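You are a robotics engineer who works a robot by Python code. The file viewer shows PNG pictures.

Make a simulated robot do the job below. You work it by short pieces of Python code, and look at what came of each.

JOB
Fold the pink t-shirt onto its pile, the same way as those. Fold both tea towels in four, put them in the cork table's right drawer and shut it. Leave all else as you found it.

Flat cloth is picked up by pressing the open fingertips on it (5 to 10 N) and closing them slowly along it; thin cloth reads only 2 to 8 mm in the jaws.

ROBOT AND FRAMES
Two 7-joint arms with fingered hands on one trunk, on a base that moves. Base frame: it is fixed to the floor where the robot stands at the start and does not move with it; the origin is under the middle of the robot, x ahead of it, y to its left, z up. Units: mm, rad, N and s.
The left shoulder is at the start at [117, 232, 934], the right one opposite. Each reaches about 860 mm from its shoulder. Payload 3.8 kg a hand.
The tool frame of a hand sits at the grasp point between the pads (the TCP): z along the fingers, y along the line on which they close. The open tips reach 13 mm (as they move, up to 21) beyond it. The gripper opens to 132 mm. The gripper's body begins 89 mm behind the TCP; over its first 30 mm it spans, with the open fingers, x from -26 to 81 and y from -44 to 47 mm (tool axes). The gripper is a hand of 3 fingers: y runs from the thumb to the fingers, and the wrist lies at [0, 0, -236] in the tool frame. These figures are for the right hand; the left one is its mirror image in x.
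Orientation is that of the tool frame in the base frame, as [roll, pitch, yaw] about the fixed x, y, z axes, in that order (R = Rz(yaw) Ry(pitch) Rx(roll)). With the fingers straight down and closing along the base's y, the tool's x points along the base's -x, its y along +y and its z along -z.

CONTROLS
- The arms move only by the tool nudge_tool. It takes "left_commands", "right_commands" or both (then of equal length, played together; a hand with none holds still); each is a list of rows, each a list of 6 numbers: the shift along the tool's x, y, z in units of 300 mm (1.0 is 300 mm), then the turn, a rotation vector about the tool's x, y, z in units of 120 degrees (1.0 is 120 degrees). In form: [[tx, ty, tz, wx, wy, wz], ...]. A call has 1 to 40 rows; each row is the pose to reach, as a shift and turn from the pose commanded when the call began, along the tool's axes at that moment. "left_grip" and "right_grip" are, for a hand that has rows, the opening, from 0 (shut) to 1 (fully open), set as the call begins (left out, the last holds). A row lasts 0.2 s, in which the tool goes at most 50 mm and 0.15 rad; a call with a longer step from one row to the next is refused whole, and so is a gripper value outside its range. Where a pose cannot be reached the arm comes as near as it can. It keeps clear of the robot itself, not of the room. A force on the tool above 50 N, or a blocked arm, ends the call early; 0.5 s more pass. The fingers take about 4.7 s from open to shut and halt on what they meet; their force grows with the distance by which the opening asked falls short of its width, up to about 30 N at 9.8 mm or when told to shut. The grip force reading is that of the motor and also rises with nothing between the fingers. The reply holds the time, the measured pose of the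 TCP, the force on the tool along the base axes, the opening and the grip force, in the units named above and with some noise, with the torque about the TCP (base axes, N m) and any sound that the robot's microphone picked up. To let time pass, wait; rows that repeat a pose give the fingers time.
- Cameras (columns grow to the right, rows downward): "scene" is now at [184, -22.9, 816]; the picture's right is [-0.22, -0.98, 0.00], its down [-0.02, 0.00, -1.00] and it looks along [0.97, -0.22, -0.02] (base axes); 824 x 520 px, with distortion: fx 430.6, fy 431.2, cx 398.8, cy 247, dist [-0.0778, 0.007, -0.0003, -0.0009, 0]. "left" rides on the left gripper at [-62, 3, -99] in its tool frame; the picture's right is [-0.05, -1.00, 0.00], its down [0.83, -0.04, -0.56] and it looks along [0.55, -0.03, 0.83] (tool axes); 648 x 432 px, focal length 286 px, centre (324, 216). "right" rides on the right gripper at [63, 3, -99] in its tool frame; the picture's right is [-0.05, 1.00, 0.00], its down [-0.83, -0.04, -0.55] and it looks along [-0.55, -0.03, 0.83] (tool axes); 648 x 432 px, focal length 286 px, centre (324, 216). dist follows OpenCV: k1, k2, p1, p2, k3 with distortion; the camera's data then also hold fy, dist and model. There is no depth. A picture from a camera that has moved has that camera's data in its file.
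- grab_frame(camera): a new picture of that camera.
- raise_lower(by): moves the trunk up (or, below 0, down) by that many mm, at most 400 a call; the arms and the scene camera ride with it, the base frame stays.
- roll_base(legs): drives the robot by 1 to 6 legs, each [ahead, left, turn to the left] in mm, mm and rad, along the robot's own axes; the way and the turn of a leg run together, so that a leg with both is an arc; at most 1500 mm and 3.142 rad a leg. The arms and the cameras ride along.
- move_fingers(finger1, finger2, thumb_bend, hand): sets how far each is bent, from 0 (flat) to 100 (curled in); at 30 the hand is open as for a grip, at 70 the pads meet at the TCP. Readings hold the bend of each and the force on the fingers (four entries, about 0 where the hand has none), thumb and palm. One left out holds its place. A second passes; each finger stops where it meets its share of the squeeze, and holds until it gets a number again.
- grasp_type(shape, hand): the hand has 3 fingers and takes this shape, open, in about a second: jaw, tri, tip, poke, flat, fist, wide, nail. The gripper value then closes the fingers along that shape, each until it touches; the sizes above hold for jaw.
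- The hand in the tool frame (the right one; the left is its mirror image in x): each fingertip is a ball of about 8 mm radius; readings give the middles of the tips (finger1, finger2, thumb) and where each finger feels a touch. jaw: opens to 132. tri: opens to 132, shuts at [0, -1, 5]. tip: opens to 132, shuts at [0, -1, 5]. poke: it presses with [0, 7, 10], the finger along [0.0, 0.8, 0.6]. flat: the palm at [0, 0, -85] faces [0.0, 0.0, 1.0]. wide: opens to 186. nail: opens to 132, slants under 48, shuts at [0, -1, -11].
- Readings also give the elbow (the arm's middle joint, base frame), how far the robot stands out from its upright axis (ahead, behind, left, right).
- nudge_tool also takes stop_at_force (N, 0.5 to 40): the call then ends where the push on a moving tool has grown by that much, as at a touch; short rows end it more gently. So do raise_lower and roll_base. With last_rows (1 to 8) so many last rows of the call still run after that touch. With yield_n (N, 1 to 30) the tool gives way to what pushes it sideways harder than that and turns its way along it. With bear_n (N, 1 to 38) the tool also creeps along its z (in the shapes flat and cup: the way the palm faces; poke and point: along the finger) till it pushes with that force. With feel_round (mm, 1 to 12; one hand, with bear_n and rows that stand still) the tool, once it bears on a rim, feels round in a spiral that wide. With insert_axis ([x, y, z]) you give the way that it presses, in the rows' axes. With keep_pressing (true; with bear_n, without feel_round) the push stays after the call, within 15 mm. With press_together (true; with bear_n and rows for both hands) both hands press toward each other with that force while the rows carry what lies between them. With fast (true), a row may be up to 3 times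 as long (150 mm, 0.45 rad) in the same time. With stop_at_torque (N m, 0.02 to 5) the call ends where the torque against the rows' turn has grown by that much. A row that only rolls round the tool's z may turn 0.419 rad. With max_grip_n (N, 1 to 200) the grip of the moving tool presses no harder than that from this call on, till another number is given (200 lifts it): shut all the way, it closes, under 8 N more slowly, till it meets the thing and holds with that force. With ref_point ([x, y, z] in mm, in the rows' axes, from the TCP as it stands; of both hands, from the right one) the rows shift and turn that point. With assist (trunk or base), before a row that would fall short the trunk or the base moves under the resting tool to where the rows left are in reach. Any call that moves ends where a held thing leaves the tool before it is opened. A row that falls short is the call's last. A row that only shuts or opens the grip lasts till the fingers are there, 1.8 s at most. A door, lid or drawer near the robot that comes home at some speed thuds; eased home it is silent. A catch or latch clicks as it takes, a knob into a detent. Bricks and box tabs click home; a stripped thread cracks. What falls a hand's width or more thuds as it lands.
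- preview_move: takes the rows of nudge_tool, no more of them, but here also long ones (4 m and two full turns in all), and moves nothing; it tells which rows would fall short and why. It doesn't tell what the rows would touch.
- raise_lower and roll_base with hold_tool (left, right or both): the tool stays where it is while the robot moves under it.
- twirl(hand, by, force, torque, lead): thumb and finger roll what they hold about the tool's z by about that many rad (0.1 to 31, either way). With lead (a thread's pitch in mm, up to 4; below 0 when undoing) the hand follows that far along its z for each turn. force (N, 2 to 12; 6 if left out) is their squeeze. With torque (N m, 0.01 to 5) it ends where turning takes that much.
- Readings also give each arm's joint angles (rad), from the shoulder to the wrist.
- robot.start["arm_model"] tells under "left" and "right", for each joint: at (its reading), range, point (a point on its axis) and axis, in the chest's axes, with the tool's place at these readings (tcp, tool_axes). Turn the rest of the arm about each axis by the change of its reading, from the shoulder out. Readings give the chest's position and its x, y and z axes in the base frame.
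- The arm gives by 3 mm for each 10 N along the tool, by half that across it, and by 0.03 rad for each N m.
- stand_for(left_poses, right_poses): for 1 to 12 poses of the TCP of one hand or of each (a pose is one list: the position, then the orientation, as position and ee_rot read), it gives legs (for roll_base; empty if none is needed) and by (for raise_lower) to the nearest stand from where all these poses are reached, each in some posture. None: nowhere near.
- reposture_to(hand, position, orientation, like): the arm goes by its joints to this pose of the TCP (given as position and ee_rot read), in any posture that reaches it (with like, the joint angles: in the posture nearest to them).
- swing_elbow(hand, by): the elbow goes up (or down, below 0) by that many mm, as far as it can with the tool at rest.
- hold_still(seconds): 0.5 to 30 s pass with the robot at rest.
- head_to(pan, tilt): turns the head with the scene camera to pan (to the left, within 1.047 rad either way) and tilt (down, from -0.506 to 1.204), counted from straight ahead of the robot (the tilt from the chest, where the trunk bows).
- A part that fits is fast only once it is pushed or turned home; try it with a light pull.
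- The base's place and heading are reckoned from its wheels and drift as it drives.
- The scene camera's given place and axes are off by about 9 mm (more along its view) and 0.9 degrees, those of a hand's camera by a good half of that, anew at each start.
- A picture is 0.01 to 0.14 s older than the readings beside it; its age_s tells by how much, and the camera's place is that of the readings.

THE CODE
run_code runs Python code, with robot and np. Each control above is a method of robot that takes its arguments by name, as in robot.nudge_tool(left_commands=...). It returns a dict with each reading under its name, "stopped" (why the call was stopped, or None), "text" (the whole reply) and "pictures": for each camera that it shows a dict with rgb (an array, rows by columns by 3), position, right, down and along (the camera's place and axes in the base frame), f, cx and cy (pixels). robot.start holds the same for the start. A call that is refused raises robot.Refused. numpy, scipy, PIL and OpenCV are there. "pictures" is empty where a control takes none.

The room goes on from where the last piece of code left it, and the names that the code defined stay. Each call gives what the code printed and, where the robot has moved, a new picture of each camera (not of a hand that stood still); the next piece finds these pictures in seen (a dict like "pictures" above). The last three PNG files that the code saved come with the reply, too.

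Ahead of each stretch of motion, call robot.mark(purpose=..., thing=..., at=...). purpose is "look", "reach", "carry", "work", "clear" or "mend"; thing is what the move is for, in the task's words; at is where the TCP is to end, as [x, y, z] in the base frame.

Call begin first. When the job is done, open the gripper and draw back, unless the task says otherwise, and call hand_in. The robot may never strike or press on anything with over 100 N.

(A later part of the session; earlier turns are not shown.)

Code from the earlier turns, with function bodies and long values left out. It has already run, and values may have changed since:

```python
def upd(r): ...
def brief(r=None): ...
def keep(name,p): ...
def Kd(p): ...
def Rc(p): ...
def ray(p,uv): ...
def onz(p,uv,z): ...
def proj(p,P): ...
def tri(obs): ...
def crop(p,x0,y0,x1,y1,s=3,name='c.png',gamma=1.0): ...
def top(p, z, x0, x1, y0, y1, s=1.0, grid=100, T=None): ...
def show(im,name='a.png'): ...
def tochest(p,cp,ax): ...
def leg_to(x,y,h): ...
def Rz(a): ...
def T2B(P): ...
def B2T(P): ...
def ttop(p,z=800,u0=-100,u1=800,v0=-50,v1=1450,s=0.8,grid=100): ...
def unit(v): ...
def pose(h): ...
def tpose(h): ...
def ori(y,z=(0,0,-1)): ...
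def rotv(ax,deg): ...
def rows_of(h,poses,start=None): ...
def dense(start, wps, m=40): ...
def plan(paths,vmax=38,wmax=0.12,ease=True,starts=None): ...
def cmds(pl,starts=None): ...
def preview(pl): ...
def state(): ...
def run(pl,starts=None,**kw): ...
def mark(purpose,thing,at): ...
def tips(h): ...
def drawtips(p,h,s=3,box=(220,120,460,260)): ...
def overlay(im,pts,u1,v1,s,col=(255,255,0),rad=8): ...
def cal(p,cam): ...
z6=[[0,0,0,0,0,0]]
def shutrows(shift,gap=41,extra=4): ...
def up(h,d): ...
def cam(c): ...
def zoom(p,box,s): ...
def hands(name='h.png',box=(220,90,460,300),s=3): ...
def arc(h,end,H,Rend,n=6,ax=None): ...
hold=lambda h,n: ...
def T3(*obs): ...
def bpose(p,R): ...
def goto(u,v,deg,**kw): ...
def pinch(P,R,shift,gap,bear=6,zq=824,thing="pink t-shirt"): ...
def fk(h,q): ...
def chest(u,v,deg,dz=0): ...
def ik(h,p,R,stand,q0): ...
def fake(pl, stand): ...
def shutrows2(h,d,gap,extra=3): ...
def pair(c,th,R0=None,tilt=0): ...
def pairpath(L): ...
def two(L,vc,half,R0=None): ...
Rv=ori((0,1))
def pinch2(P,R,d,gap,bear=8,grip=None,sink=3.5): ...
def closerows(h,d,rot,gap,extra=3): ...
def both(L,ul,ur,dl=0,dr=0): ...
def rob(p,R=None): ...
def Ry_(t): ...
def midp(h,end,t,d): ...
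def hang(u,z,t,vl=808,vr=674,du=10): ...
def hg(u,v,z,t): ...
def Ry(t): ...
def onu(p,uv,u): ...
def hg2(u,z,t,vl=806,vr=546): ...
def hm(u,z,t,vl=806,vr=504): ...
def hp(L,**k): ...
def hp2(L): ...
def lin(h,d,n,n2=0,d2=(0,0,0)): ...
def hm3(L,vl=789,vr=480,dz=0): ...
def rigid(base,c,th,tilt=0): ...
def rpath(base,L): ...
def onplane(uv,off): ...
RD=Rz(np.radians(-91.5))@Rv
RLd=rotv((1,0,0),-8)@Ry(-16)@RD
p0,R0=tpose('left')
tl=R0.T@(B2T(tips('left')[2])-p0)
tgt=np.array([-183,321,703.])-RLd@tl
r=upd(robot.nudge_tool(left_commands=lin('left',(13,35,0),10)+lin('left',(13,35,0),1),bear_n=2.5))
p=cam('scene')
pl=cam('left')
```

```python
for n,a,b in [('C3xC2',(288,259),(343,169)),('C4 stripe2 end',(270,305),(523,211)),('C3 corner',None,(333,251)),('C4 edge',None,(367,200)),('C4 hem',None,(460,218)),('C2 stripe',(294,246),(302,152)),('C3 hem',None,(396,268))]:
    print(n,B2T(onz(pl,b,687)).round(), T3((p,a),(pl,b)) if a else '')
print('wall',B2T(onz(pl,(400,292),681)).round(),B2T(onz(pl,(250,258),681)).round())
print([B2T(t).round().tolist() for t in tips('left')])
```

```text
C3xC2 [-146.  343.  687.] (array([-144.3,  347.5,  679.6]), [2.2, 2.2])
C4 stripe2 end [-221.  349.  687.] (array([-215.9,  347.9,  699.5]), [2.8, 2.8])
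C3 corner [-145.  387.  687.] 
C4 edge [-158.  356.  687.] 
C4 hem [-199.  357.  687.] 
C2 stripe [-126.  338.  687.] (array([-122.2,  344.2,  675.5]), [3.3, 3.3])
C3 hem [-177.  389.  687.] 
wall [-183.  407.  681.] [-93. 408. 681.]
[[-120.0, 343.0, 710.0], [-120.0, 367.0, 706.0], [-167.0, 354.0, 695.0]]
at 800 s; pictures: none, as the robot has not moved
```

```python
yaw=np.radians(17); Rg=Rz(yaw)@Ry(3)@Rz(np.radians(-90))@Rv
tl=np.array([0.5,-30.5,4.4]); tgt=np.array([-197,348,699.])-Rg@tl; print(tgt)
p0,R0=tpose('left')
pl_=plan({'left':[(p0+np.array([-2,-1,13]),R0),(tgt+np.array([0,0,16]),Rg),(tgt,Rg)]},vmax=8,wmax=0.08); r=preview(pl_)
if 'every row' in r['text']:
    mark('mend','green tea towel',tgt)
    r=run(pl_,left_grip=0.33)
    r=upd(robot.nudge_tool(left_commands=z6*7,bear_n=8)); state()
    print([B2T(t).round().tolist() for t in tips('left')])
    p=cam('scene'); pl=cam('left')
    crop(pl,180,40,540,320,3,'c2.png',0.8); crop(p,210,210,380,380,5,'c.png',0.8)
```

```text
[-167.50627571  356.49429055  701.79772329]
every row is in reach
left fingertips at the last pose, as now bent (base frame): [[821.0, -56.0, 696.0], [823.0, -32.0, 696.0], [773.0, -40.0, 699.0]]
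left joints allow a turn about the tool's z of: [1.047, -5.411]
stops so far: 2
t=805.0 stopped=None 
 left: [-166.8  356.8  699.8] y=[ 0.96  0.29 -0.04] z=[-0.04 -0.01 -1.  ] F=[-1.3  1.7  7.7] gap=42.8 gf=0.1 ff=[2.5, 0.0, 0.1, 0.0, 0.0, 0.0] q=[1.22, 0.613, -1.497, 1.316, -1.791, 1.143, -1.847] elb=[-319.  571. 1070.]
 right: [-181.7  139.3  725.4] y=[ 0.99 -0.03  0.11] z=[ 0.11  0.   -0.99] F=[ 0.1  0.4 -0.3] gap=0.0 gf=29.6 ff=[0.0, 0.0, 0.0, 0.0, 0.0, 0.1] q=[1.033, 0.592, -1.211, 1.56, 0.953, -1.361, 1.194] elb=[-350. -115. 1024.]
 base [-631.  233.] -0.1 chest [-646.  234. 1182.]
[[-134.0, 355.0, 693.0], [-143.0, 376.0, 694.0], [-197.0, 347.0, 698.0]]
at 805 s; pictures: scene, left, c2.png, c.png
```

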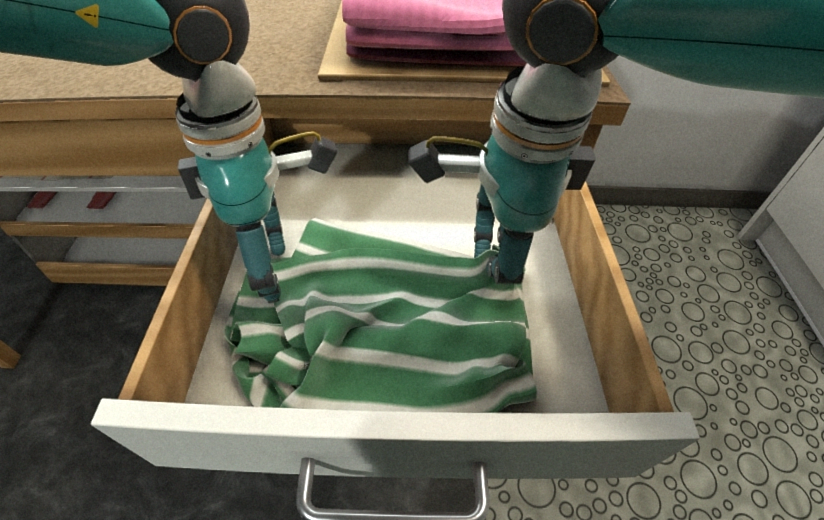

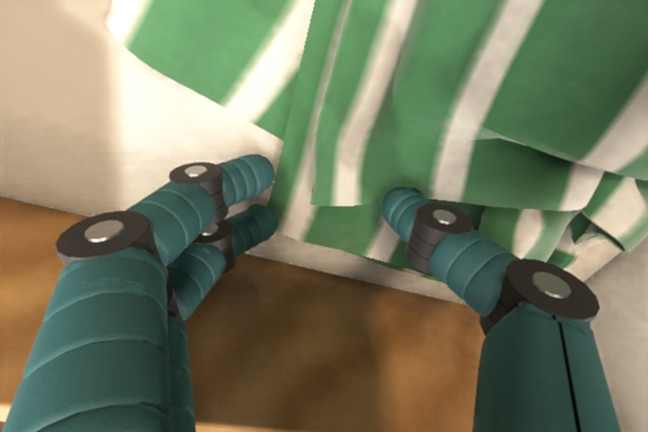

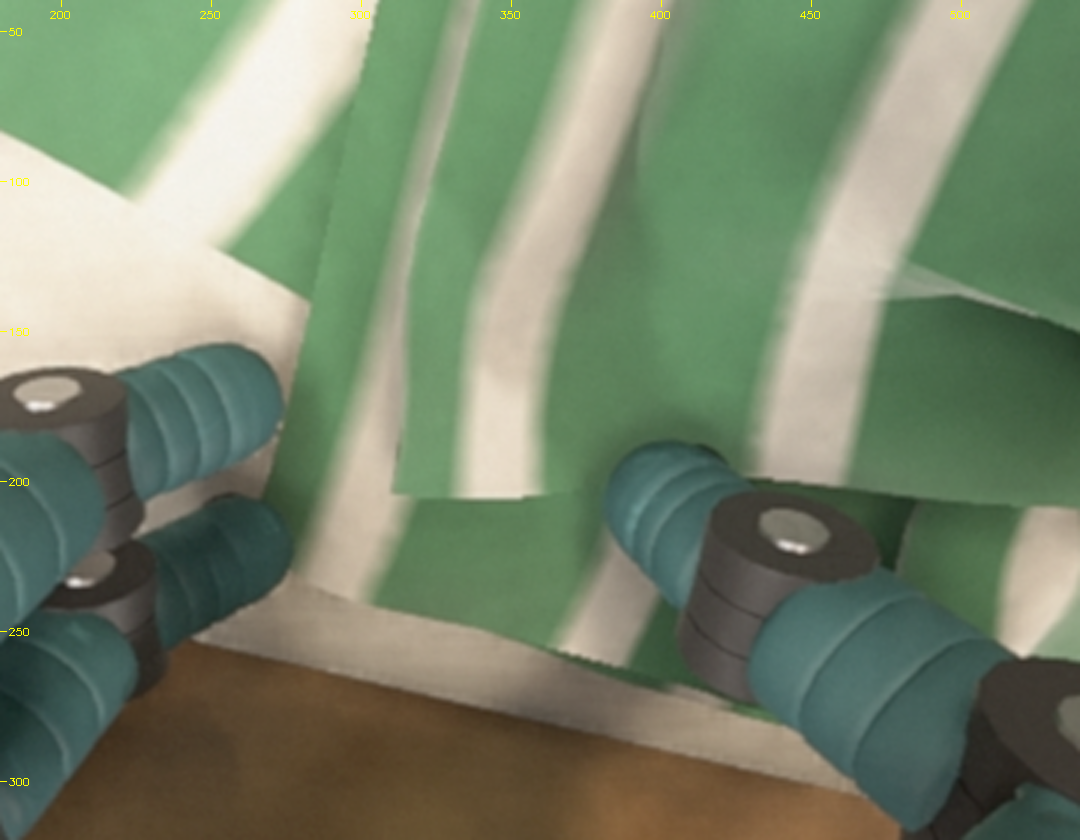

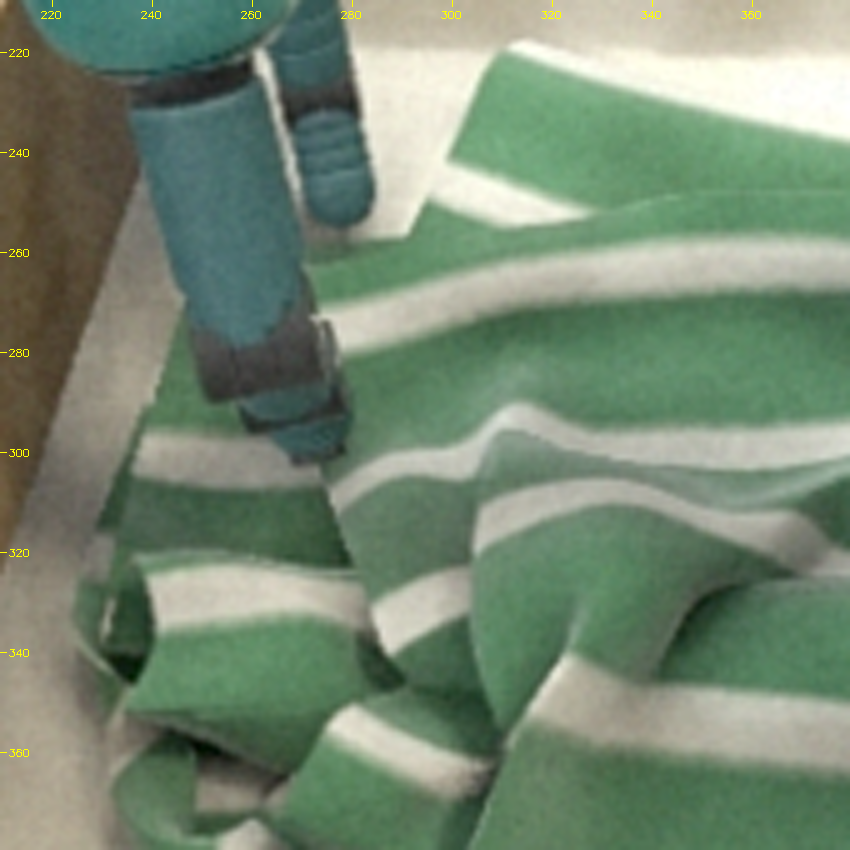

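```python
p0,R0=tpose('left')
r=run(plan({'left':[(p0+np.array([0,0,11]),R0),(p0+np.array([-3,-9,11]),R0),(p0+np.array([-3,-9,2]),R0)]},vmax=8))
r=upd(robot.nudge_tool(left_commands=z6*6,bear_n=8)); state()
crop(cam('left'),180,40,540,320,3,'c1.png',0.8)
y=tpose('left')[1][:,1]; y[2]=0; y=unit(y)
r=upd(robot.nudge_tool(left_commands=closerows('left',-18*y+np.array([0,0,-2]),(0,0,0),43,extra=5),left_grip=0,bear_n=8)); state()
p=cam('scene'); pl=cam('left')
crop(pl,180,40,540,320,3,'c2.png',0.8); crop(p,210,210,380,380,5,'c.png',0.8)
```

```text
left joints allow a turn about the tool's z of: [1.047, -5.411]
stops so far: 2
t=808.2 stopped=None 
 left: [-169.8  347.6  699.6] y=[ 0.96  0.29 -0.04] z=[-0.04 -0.01 -1.  ] F=[-0.6  1.8  9.4] gap=43.2 gf=0.0 ff=[0.9, 0.1, 0.1, 0.1, 0.0, 0.0] q=[1.223, 0.597, -1.503, 1.325, -1.803, 1.145, -1.817] elb=[-318.  566. 1069.]
 right: [-181.9  139.7  725.2] y=[ 0.99 -0.03  0.11] z=[ 0.11  0.   -0.99] F=[ 0.3  0.2 -0.2] gap=0.0 gf=29.9 ff=[0.1, 0.0, 0.0, 0.0, 0.0, 0.1] q=[1.031, 0.592, -1.211, 1.56, 0.953, -1.36, 1.194] elb=[-350. -115. 1024.]
 base [-631.  233.] -0.1 chest [-646.  234. 1182.]
t=811.1 stopped=None 
 left: [-187.4  341.3  699. ] y=[ 0.96  0.29 -0.05] z=[-0.04 -0.02 -1.  ] F=[-0.6 -0.3  5.9] gap=3.2 gf=29.7 ff=[0.1, 0.0, 0.1, 0.0, 0.1, 0.1] q=[1.215, 0.611, -1.511, 1.395, -1.824, 1.145, -1.761] elb=[-320.  571. 1068.]
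 right: [-181.6  139.5  726.1] y=[ 0.99 -0.03  0.11] z=[ 0.11  0.   -0.99] F=[ 0.2  0.8 -0.4] gap=0.0 gf=29.7 ff=[0.0, 0.1, 0.0, 0.0, 0.0, 0.0] q=[1.033, 0.592, -1.21, 1.562, 0.953, -1.361, 1.196] elb=[-350. -115. 1024.]
 base [-631.  233.] -0.1 chest [-645.  234. 1182.]
at 811 s; pictures: scene, left, c1.png, c2.png, c.png
```

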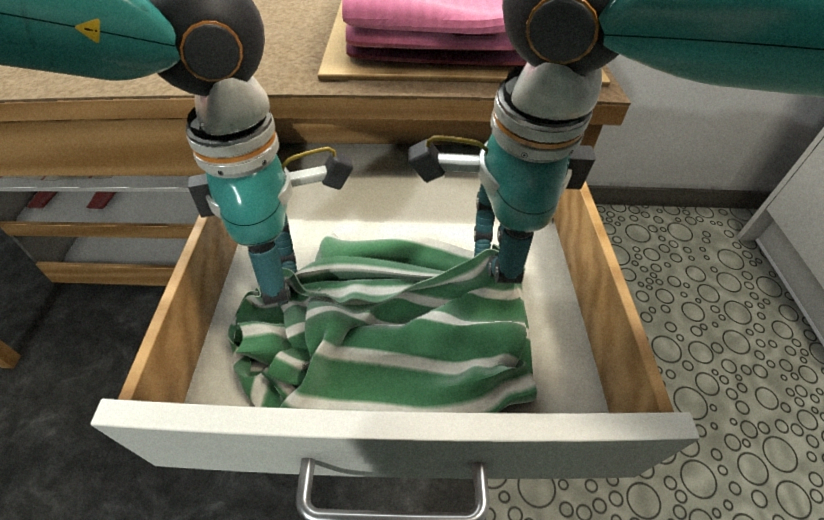

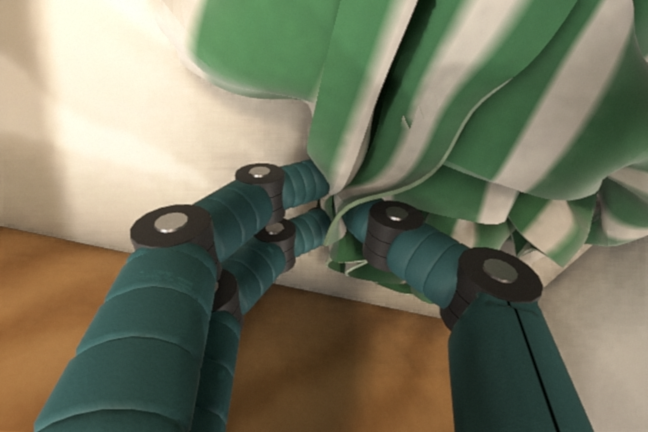

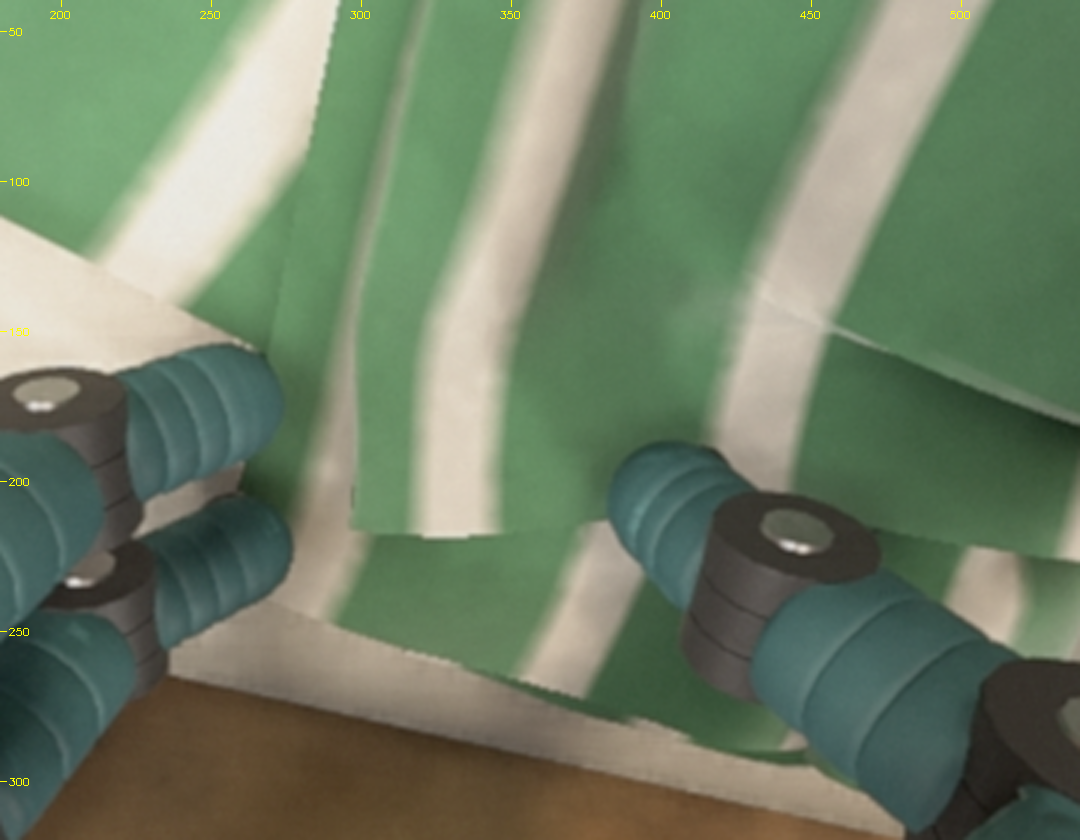

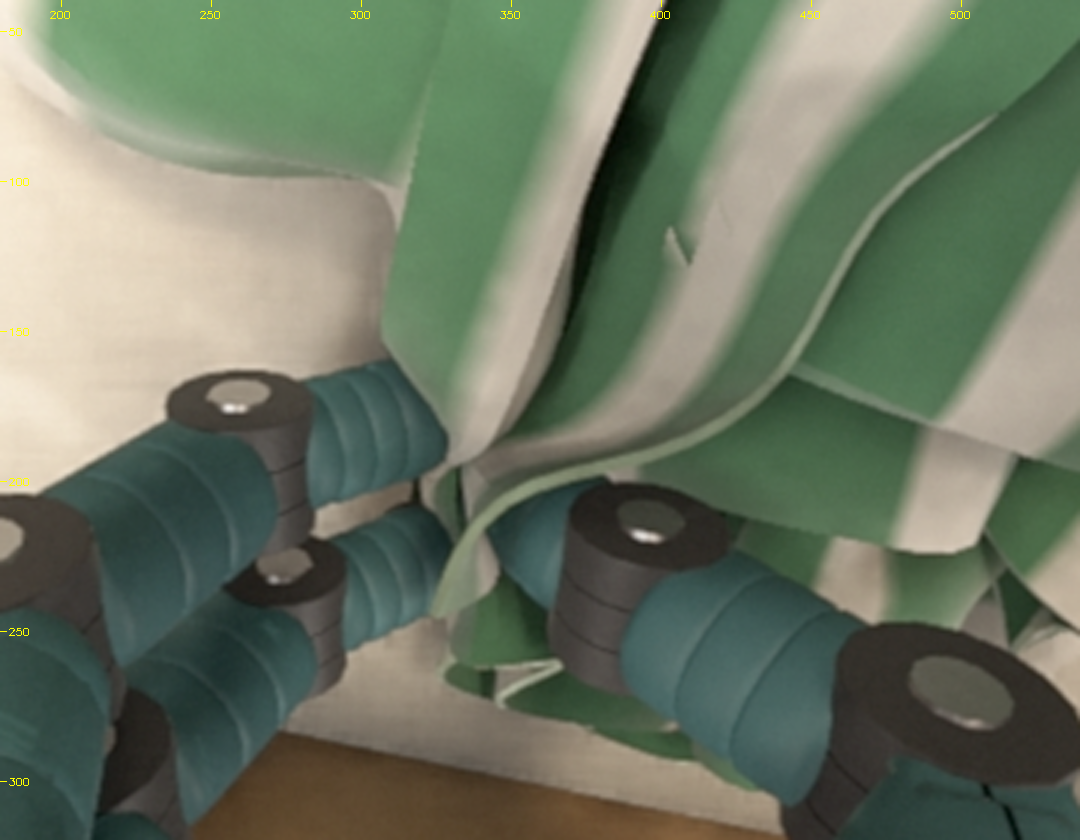

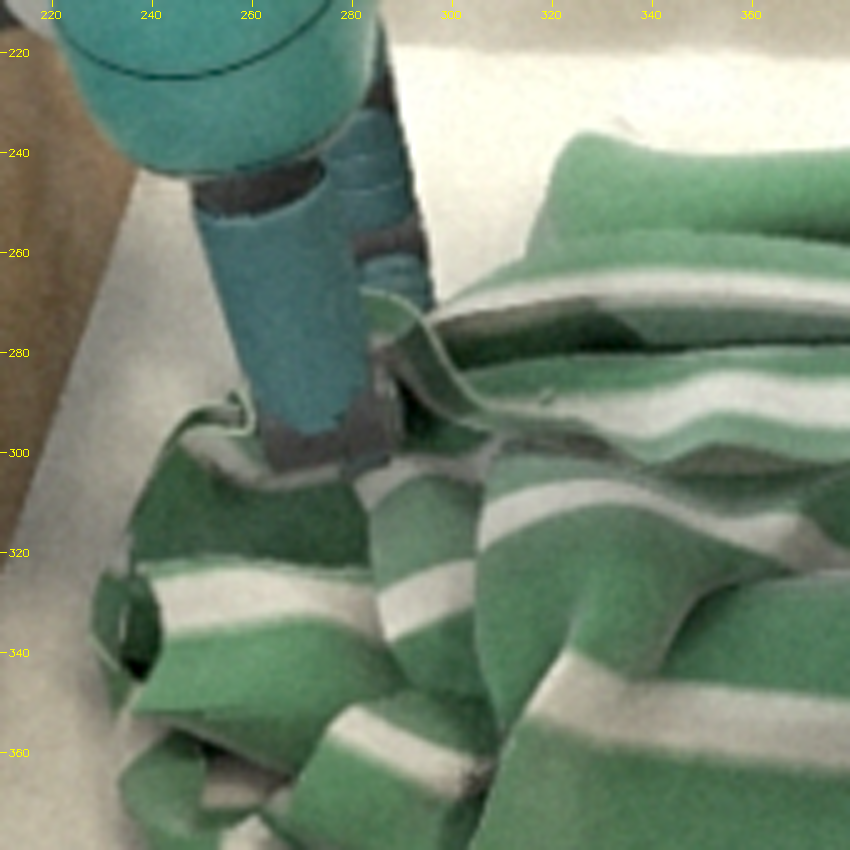

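```python
RLg=Rz(np.radians(6))@RD
path={'left':[up('left',(0,1,25)),(np.array([-185,340,800.]),RLg)],'right':[up('right',(0,0,8)),(np.array([-188,135,800.]),RD)]}
mark('mend','green tea towel',path['left'][-1][0])
r=run(plan(path,vmax=11)); state()
```

```text
left joints allow a turn about the tool's z of: [1.047, -5.236]
right joints allow a turn about the tool's z of: [2.269, -4.189]
stops so far: 2
t=814.2 stopped=None 
 left: [-185.7  341.1  797.6] y=[1.   0.08 0.  ] z=[ 0.  0. -1.] F=[-0.4 -0.1 -0.6] gap=2.5 gf=30.2 ff=[0.0, 0.1, 0.0, 0.0, 0.1, 0.0] q=[1.361, 0.744, -1.473, 1.648, -1.773, 1.265, -1.847] elb=[-311.  596. 1129.]
 right: [-187.   135.3  799.5] y=[ 1.   -0.03  0.01] z=[ 0.01  0.   -1.  ] F=[-0.1  0.7 -0.6] gap=0.0 gf=30.0 ff=[0.0, 0.1, 0.0, 0.1, 0.0, 0.0] q=[1.131, 0.653, -1.131, 1.639, 1.162, -1.524, 1.178] elb=[-333. -125. 1061.]
 base [-631.  233.] -0.1 chest [-645.  234. 1182.]
at 814 s; pictures: scene, right, left
```

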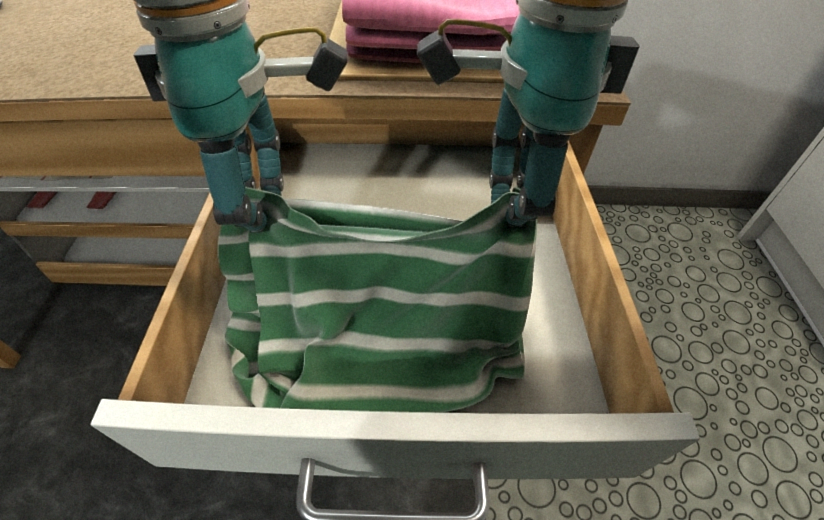

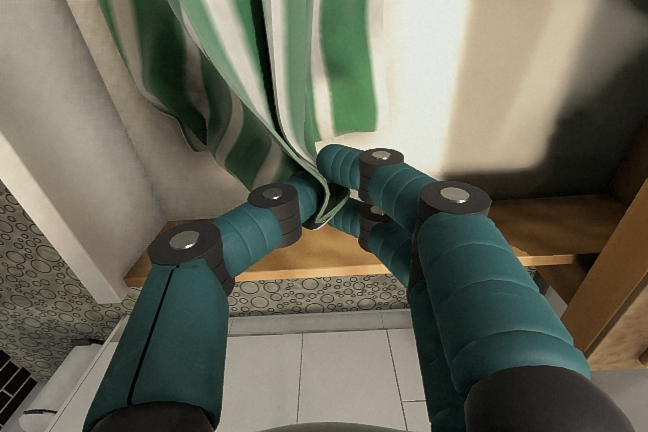

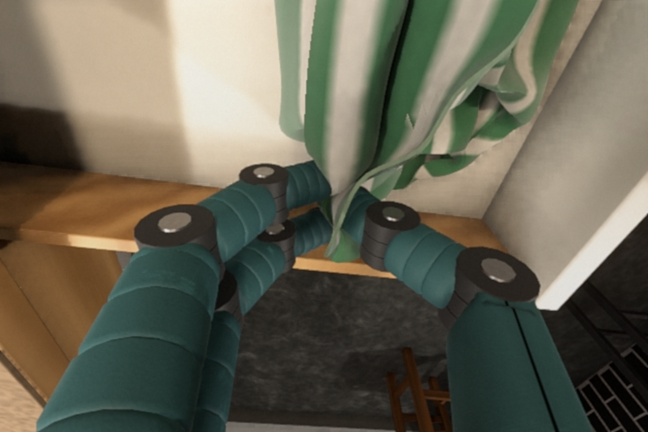

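```python
path={'left':[(np.array([-190,337,880.]),RLg),(np.array([-165,331,1000.]),RLg),(np.array([-120,328,1042.]),RLg)],'right':[(np.array([-194,127,880.]),RD),(np.array([-169,120,1000.]),RD),(np.array([-124,117,1042.]),RD)]}
pl_=plan(path,vmax=16); r=preview(pl_)
if 'every row' in r['text']:
    mark('mend','green tea towel',path['left'][-1][0])
    r=run(pl_); state()
```

```text
every row is in reach
left fingertips at the last pose, as now bent (base frame): [[833.0, -99.0, 1039.0], [838.0, -75.0, 1037.0], [822.0, -83.0, 1039.0]]
right fingertips at the last pose, as now bent (base frame): [[762.0, -272.0, 1035.0], [752.0, -294.0, 1035.0], [745.0, -278.0, 1037.0]]
left joints allow a turn about the tool's z of: [0.873, -5.061]
right joints allow a turn about the tool's z of: [1.92, -4.014]
stops so far: 2
t=818.7 stopped=None 
 left: [-119.4  327.6 1041.2] y=[1.   0.08 0.  ] z=[ 0.  0. -1.] F=[-0.7 -0.7 -0.5] gap=2.5 gf=29.9 ff=[0.1, 0.0, 0.0, 0.0, 0.0, 0.1] q=[1.733, 0.768, -1.262, 1.421, -1.426, 1.648, -2.037] elb=[-297.  567. 1251.]
 right: [-123.3  118.2 1041.5] y=[ 1.   -0.03 -0.  ] z=[-0.   -0.01 -1.  ] F=[-0.2  0.9 -0.3] gap=0.0 gf=29.2 ff=[0.1, 0.0, 0.1, 0.0, 0.1, 0.1] q=[1.595, 0.763, -1.044, 1.454, 1.581, -1.791, 1.049] elb=[-299. -113. 1214.]
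 base [-631.  233.] -0.1 chest [-645.  234. 1182.]
at 819 s; pictures: scene, right, left
```

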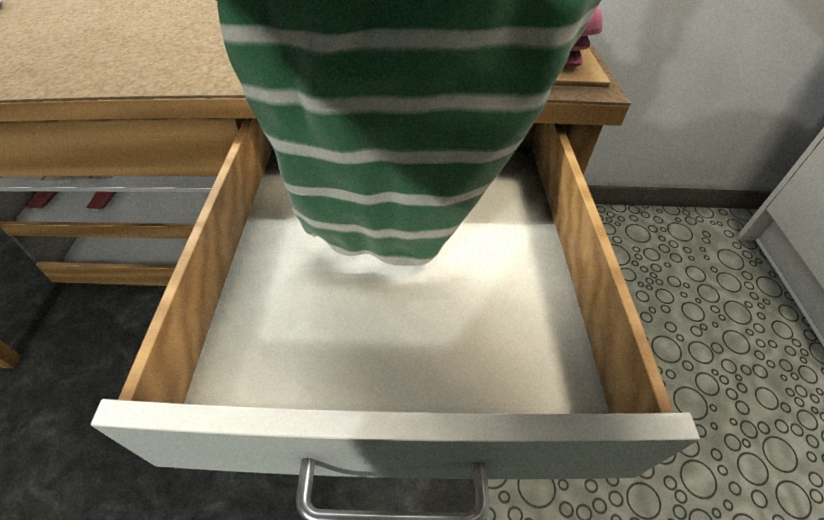

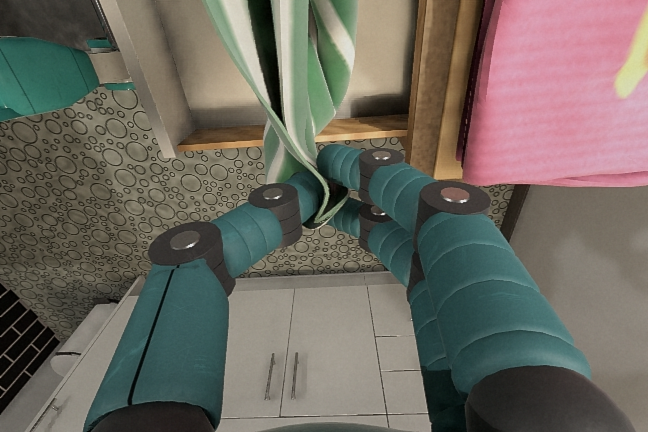

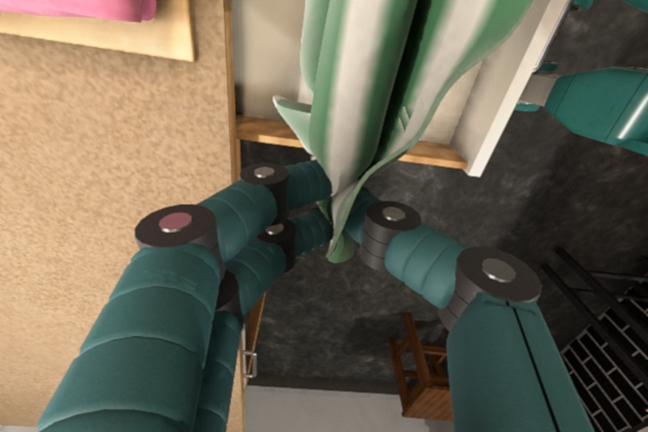

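```python
p=cam('scene'); crop(p,220,100,600,310,3,'c.png',1.0)
for uv in [(410,266),(340,254),(305,232)]: print([onu(p,uv,u).round().tolist() for u in (-170,-150,-130,-110)])
for i,uv in enumerate([(410,38),(410,105),(410,157),(410,199),(410,234),(410,261)]): print(i,[onu(p,uv,u).round().tolist() for u in (-150,-130)])
pl=cam('left'); print([B2T(onz(pl,(275,100),z)).round() for z in (700,800,900,950)])
```

```text
[[-170.0, 222.0, 700.0], [-150.0, 221.0, 675.0], [-130.0, 220.0, 651.0], [-110.0, 219.0, 626.0]]
[[-170.0, 288.0, 718.0], [-150.0, 293.0, 695.0], [-130.0, 297.0, 672.0], [-110.0, 301.0, 648.0]]
[[-170.0, 317.0, 749.0], [-150.0, 323.0, 728.0], [-130.0, 329.0, 707.0], [-110.0, 336.0, 685.0]]
0 [[-150.0, 225.0, 912.0], [-130.0, 225.0, 903.0]]
1 [[-150.0, 224.0, 863.0], [-130.0, 224.0, 851.0]]
2 [[-150.0, 224.0, 816.0], [-130.0, 223.0, 801.0]]
3 [[-150.0, 223.0, 770.0], [-130.0, 222.0, 752.0]]
4 [[-150.0, 222.0, 725.0], [-130.0, 221.0, 703.0]]
5 [[-150.0, 221.0, 684.0], [-130.0, 220.0, 659.0]]
[array([-50., 365., 700.]), array([-63., 343., 800.]), array([-77., 320., 900.]), array([-84., 309., 950.])]
at 820 s; pictures: c.png
```

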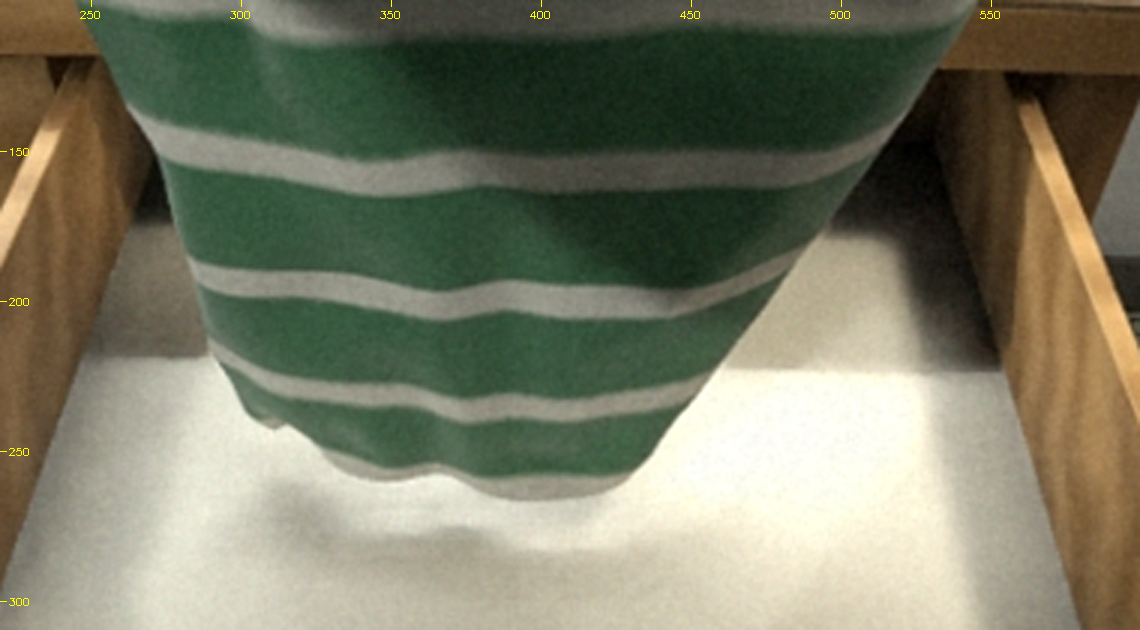

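```python
path={'left':[(np.array([-122,329,1046.]),Rz(np.radians(36))@RD)],'right':[(np.array([-126,116,1046.]),Rz(np.radians(-34))@RD)]}
pl_=plan(path,vmax=10,wmax=0.1); r=preview(pl_)
if 'every row' in r['text']:
    r=run(pl_); state()
```

```text
every row is in reach
left fingertips at the last pose, as now bent (base frame): [[838.0, -94.0, 1043.0], [830.0, -71.0, 1041.0], [820.0, -86.0, 1043.0]]
right fingertips at the last pose, as now bent (base frame): [[762.0, -280.0, 1040.0], [742.0, -293.0, 1040.0], [745.0, -275.0, 1042.0]]
left joints allow a turn about the tool's z of: [1.396, -4.538]
right joints allow a turn about the tool's z of: [1.396, -4.538]
stops so far: 2
t=822.0 stopped=None 
 left: [-121.7  328.9 1045.5] y=[ 0.82  0.57 -0.  ] z=[-0. -0. -1.] F=[-0.6 -0.7 -0.6] gap=2.3 gf=29.9 ff=[0.0, 0.0, 0.0, 0.0, 0.0, 0.1] q=[1.747, 0.78, -1.272, 1.429, -1.407, 1.642, -1.503] elb=[-299.  569. 1256.]
 right: [-126.1  115.1 1045.5] y=[ 0.82 -0.58 -0.  ] z=[-0.  0. -1.] F=[-0.3  1.3 -0.8] gap=0.0 gf=29.8 ff=[0.1, 0.0, 0.0, 0.0, 0.0, 0.1] q=[1.587, 0.775, -1.023, 1.47, 1.583, -1.801, 1.642] elb=[-301. -118. 1213.]
 base [-631.  233.] -0.1 chest [-645.  234. 1182.]
at 822 s; pictures: scene, right, left
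```

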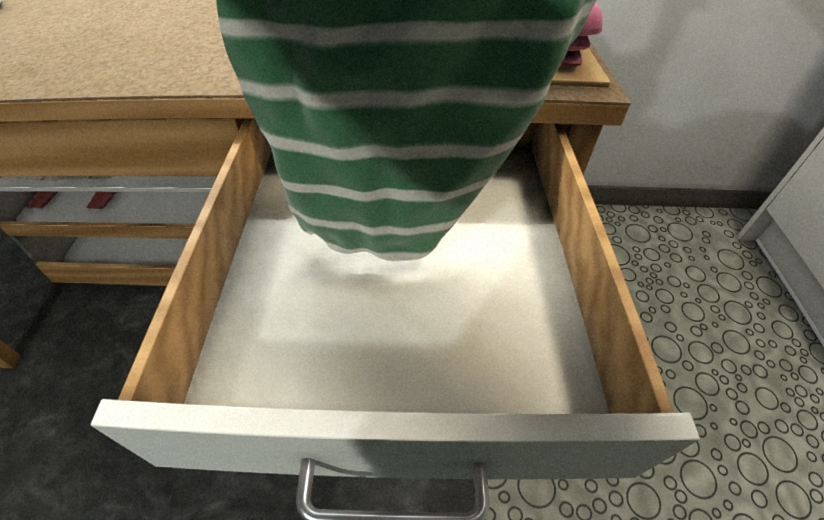

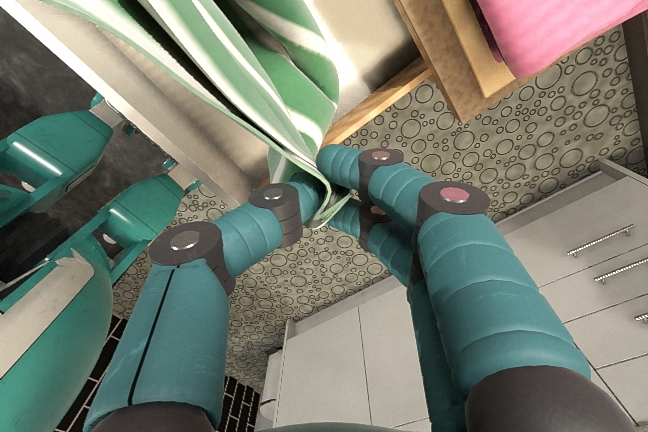

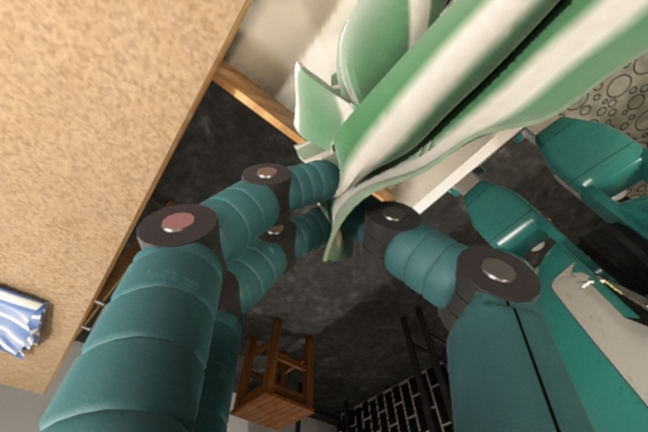

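```python
pl=cam('left'); pr=cam('right'); p=cam('scene')
for uv in [(340,70),(355,100),(360,5),(415,30),(297,63),(298,150)]: print('L',uv,[B2T(onz(pl,uv,z)).round().tolist() for z in (720,800,880,960)])
for uv in [(338,75),(320,25),(295,0),(325,130),(268,150)]: print('R',uv,[B2T(onz(pr,uv,z)).round().tolist() for z in (720,800,880,960)])
crop(pl,260,0,560,220,3.5,'c2.png',1.0); crop(pr,120,0,420,220,3.5,'c3.png',1.0)
```

```text
L (340, 70) [[-129.0, 307.0, 720.0], [-120.0, 302.0, 800.0], [-111.0, 297.0, 880.0], [-102.0, 292.0, 960.0]]
L (355, 100) [[-170.0, 323.0, 720.0], [-153.0, 315.0, 800.0], [-137.0, 307.0, 880.0], [-120.0, 299.0, 960.0]]
L (360, 5) [[-104.0, 239.0, 720.0], [-100.0, 247.0, 800.0], [-95.0, 254.0, 880.0], [-91.0, 262.0, 960.0]]
L (415, 30) [[-174.0, 215.0, 720.0], [-157.0, 228.0, 800.0], [-140.0, 240.0, 880.0], [-122.0, 252.0, 960.0]]
L (297, 63) [[-79.0, 335.0, 720.0], [-80.0, 325.0, 800.0], [-80.0, 315.0, 880.0], [-81.0, 304.0, 960.0]]
L (298, 150) [[-148.0, 432.0, 720.0], [-136.0, 404.0, 800.0], [-123.0, 375.0, 880.0], [-111.0, 347.0, 960.0]]
R (338, 75) [[-111.0, 104.0, 720.0], [-107.0, 114.0, 800.0], [-103.0, 125.0, 880.0], [-98.0, 136.0, 960.0]]
R (320, 25) [[-95.0, 163.0, 720.0], [-94.0, 162.0, 800.0], [-93.0, 162.0, 880.0], [-91.0, 161.0, 960.0]]
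R (295, 0) [[-103.0, 200.0, 720.0], [-100.0, 193.0, 800.0], [-97.0, 185.0, 880.0], [-95.0, 178.0, 960.0]]
R (325, 130) [[-171.0, 56.0, 720.0], [-156.0, 76.0, 800.0], [-140.0, 95.0, 880.0], [-125.0, 115.0, 960.0]]
R (268, 150) [[-260.0, 87.0, 720.0], [-228.0, 100.0, 800.0], [-196.0, 114.0, 880.0], [-164.0, 128.0, 960.0]]
at 822 s; pictures: c2.png, c3.png
```

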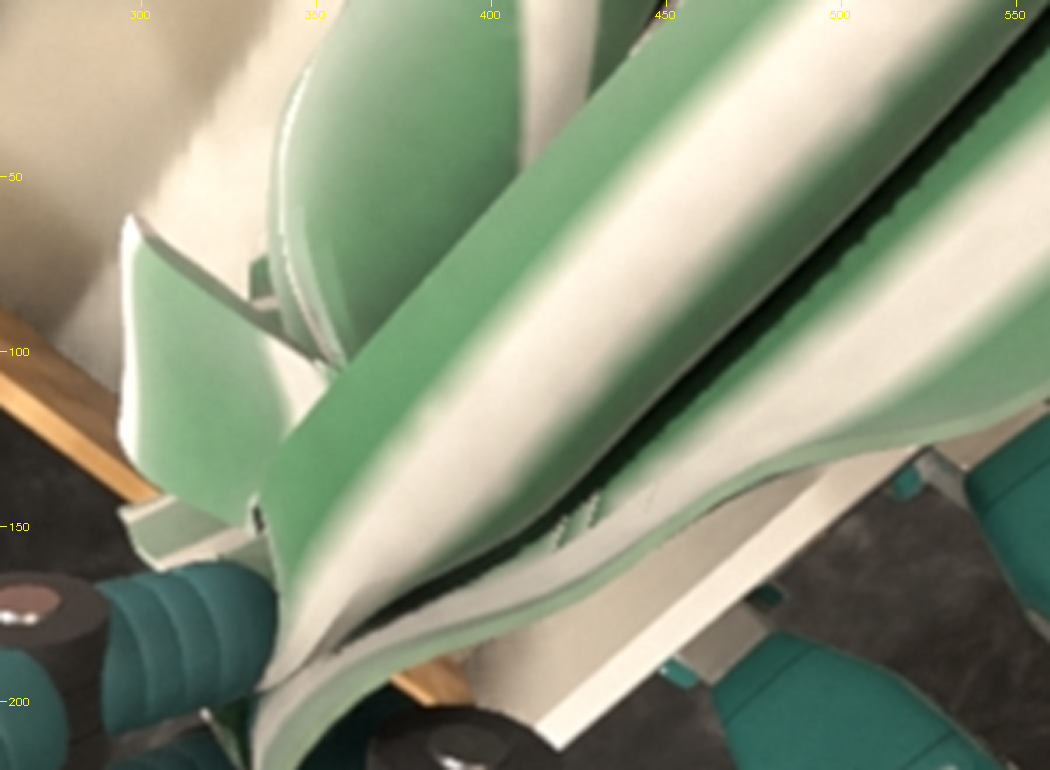

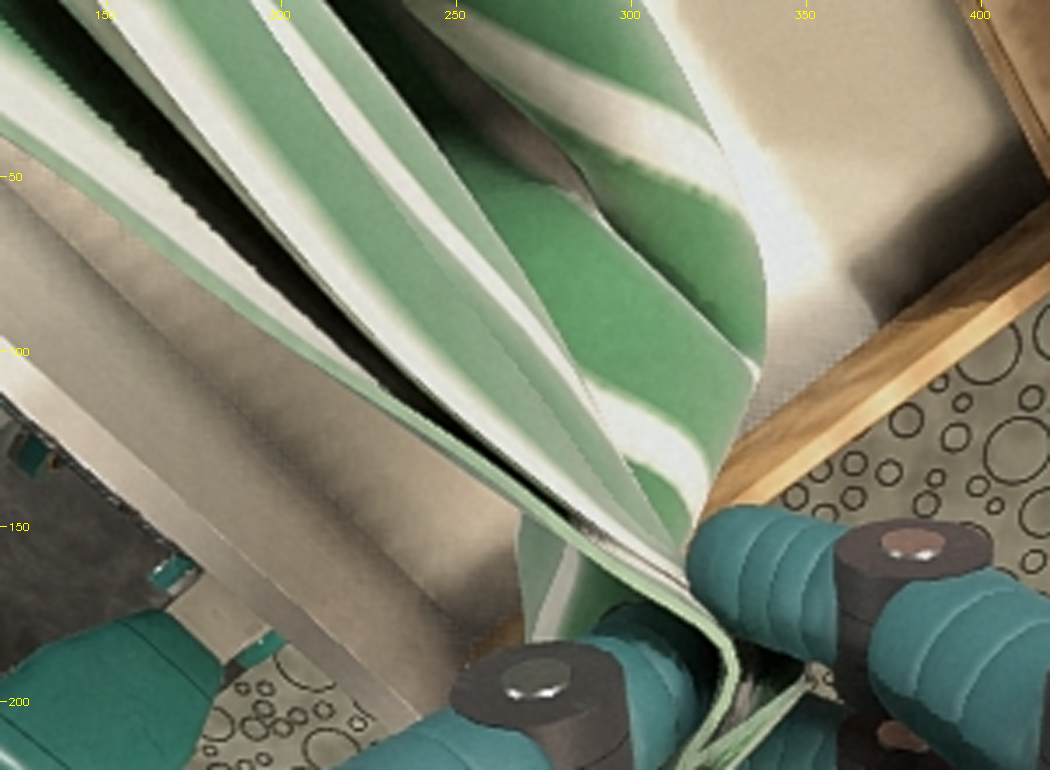

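```python
path={'left':[(np.array([-135,327,1050.]),Ry(14)@rotv((1,0,0),-8)@Rz(np.radians(58))@RD)],'right':[(np.array([-139,119,1050.]),Ry(14)@rotv((1,0,0),8)@Rz(np.radians(-56))@RD)]}
pl_=plan(path,vmax=10,wmax=0.1); r=preview(pl_)
if 'every row' in r['text']:
    mark('look','green tea towel',path['left'][-1][0])
    r=run(pl_); state()
```

```text
every row is in reach
left fingertips at the last pose, as now bent (base frame): [[826.0, -88.0, 1046.0], [811.0, -69.0, 1047.0], [809.0, -87.0, 1050.0]]
right fingertips at the last pose, as now bent (base frame): [[750.0, -274.0, 1042.0], [727.0, -280.0, 1045.0], [737.0, -265.0, 1049.0]]
left joints allow a turn about the tool's z of: [1.745, -4.712]
right joints allow a turn about the tool's z of: [1.047, -4.887]
stops so far: 2
t=824.2 stopped=None 
 left: [-135.1  327.2 1050.4] y=[ 0.51  0.83 -0.24] z=[-0.24 -0.13 -0.96] F=[-0.5  0.1 -0.5] gap=2.1 gf=29.8 ff=[0.1, 0.0, 0.0, 0.1, 0.0, 0.0] q=[1.714, 0.747, -1.237, 1.23, -1.192, 1.73, -1.248] elb=[-295.  562. 1243.]
 right: [-139.2  118.6 1050.2] y=[ 0.49 -0.83 -0.24] z=[-0.24  0.14 -0.96] F=[ 0.1  0.4 -0.7] gap=0.0 gf=30.4 ff=[0.1, 0.1, 0.0, 0.0, 0.1, 0.0] q=[1.607, 0.763, -1.058, 1.272, 1.838, -1.824, 1.925] elb=[-299. -112. 1217.]
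 base [-631.  233.] -0.1 chest [-645.  234. 1182.]
at 824 s; pictures: scene, right, left
```

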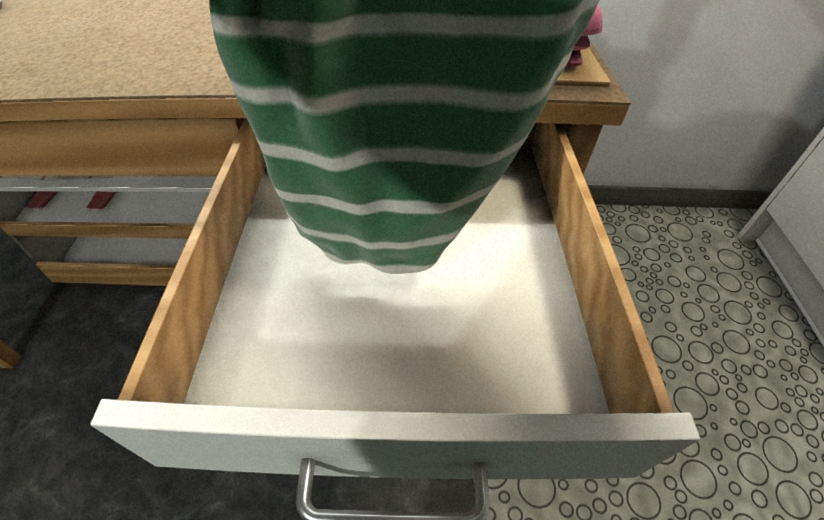

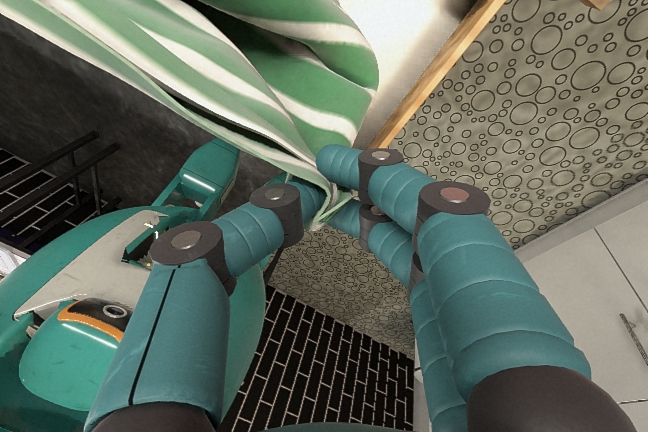

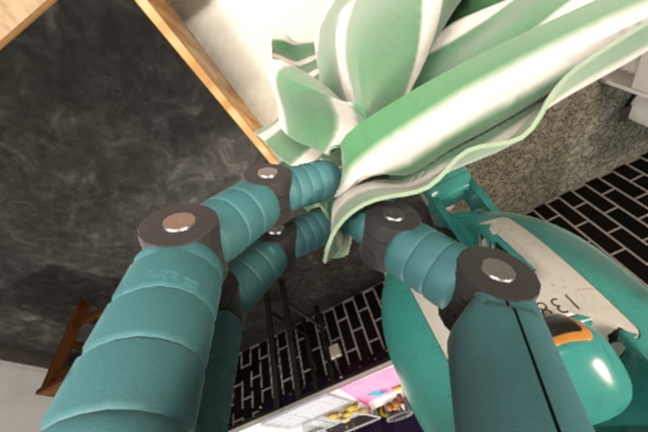

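```python
pl=cam('left'); pr=cam('right'); p=cam('scene')
crop(pl,240,0,520,190,4,'c2.png',1.3); crop(pr,150,0,430,190,4,'c3.png',1.0)
for uv in [(352,103),(335,50),(345,0),(272,40),(272,62),(256,133)]: print('L',uv,[B2T(onz(pl,uv,z)).round().tolist() for z in (720,800,880,960)])
for uv in [(378,85),(310,75),(240,30),(345,10)]: print('R',uv,[B2T(onz(pr,uv,z)).round().tolist() for z in (720,800,880,960)])
```

```text
L (352, 103) [[-270.0, 264.0, 720.0], [-229.0, 273.0, 800.0], [-189.0, 282.0, 880.0], [-148.0, 291.0, 960.0]]
L (335, 50) [[-193.0, 254.0, 720.0], [-167.0, 265.0, 800.0], [-141.0, 276.0, 880.0], [-115.0, 287.0, 960.0]]
L (345, 0) [[-152.0, 219.0, 720.0], [-134.0, 236.0, 800.0], [-115.0, 254.0, 880.0], [-97.0, 272.0, 960.0]]
L (272, 40) [[-140.0, 319.0, 720.0], [-124.0, 317.0, 800.0], [-108.0, 315.0, 880.0], [-92.0, 314.0, 960.0]]
L (272, 62) [[-161.0, 333.0, 720.0], [-141.0, 329.0, 800.0], [-121.0, 324.0, 880.0], [-101.0, 320.0, 960.0]]
L (256, 133) [[-227.0, 410.0, 720.0], [-194.0, 391.0, 800.0], [-162.0, 372.0, 880.0], [-129.0, 352.0, 960.0]]
R (378, 85) [[-194.0, 94.0, 720.0], [-169.0, 101.0, 800.0], [-144.0, 109.0, 880.0], [-120.0, 116.0, 960.0]]
R (310, 75) [[-233.0, 183.0, 720.0], [-201.0, 173.0, 800.0], [-169.0, 164.0, 880.0], [-137.0, 154.0, 960.0]]
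R (240, 30) [[-234.0, 292.0, 720.0], [-201.0, 262.0, 800.0], [-169.0, 232.0, 880.0], [-137.0, 201.0, 960.0]]
R (345, 10) [[-144.0, 177.0, 720.0], [-128.0, 169.0, 800.0], [-113.0, 160.0, 880.0], [-98.0, 152.0, 960.0]]
at 825 s; pictures: c2.png, c3.png
```

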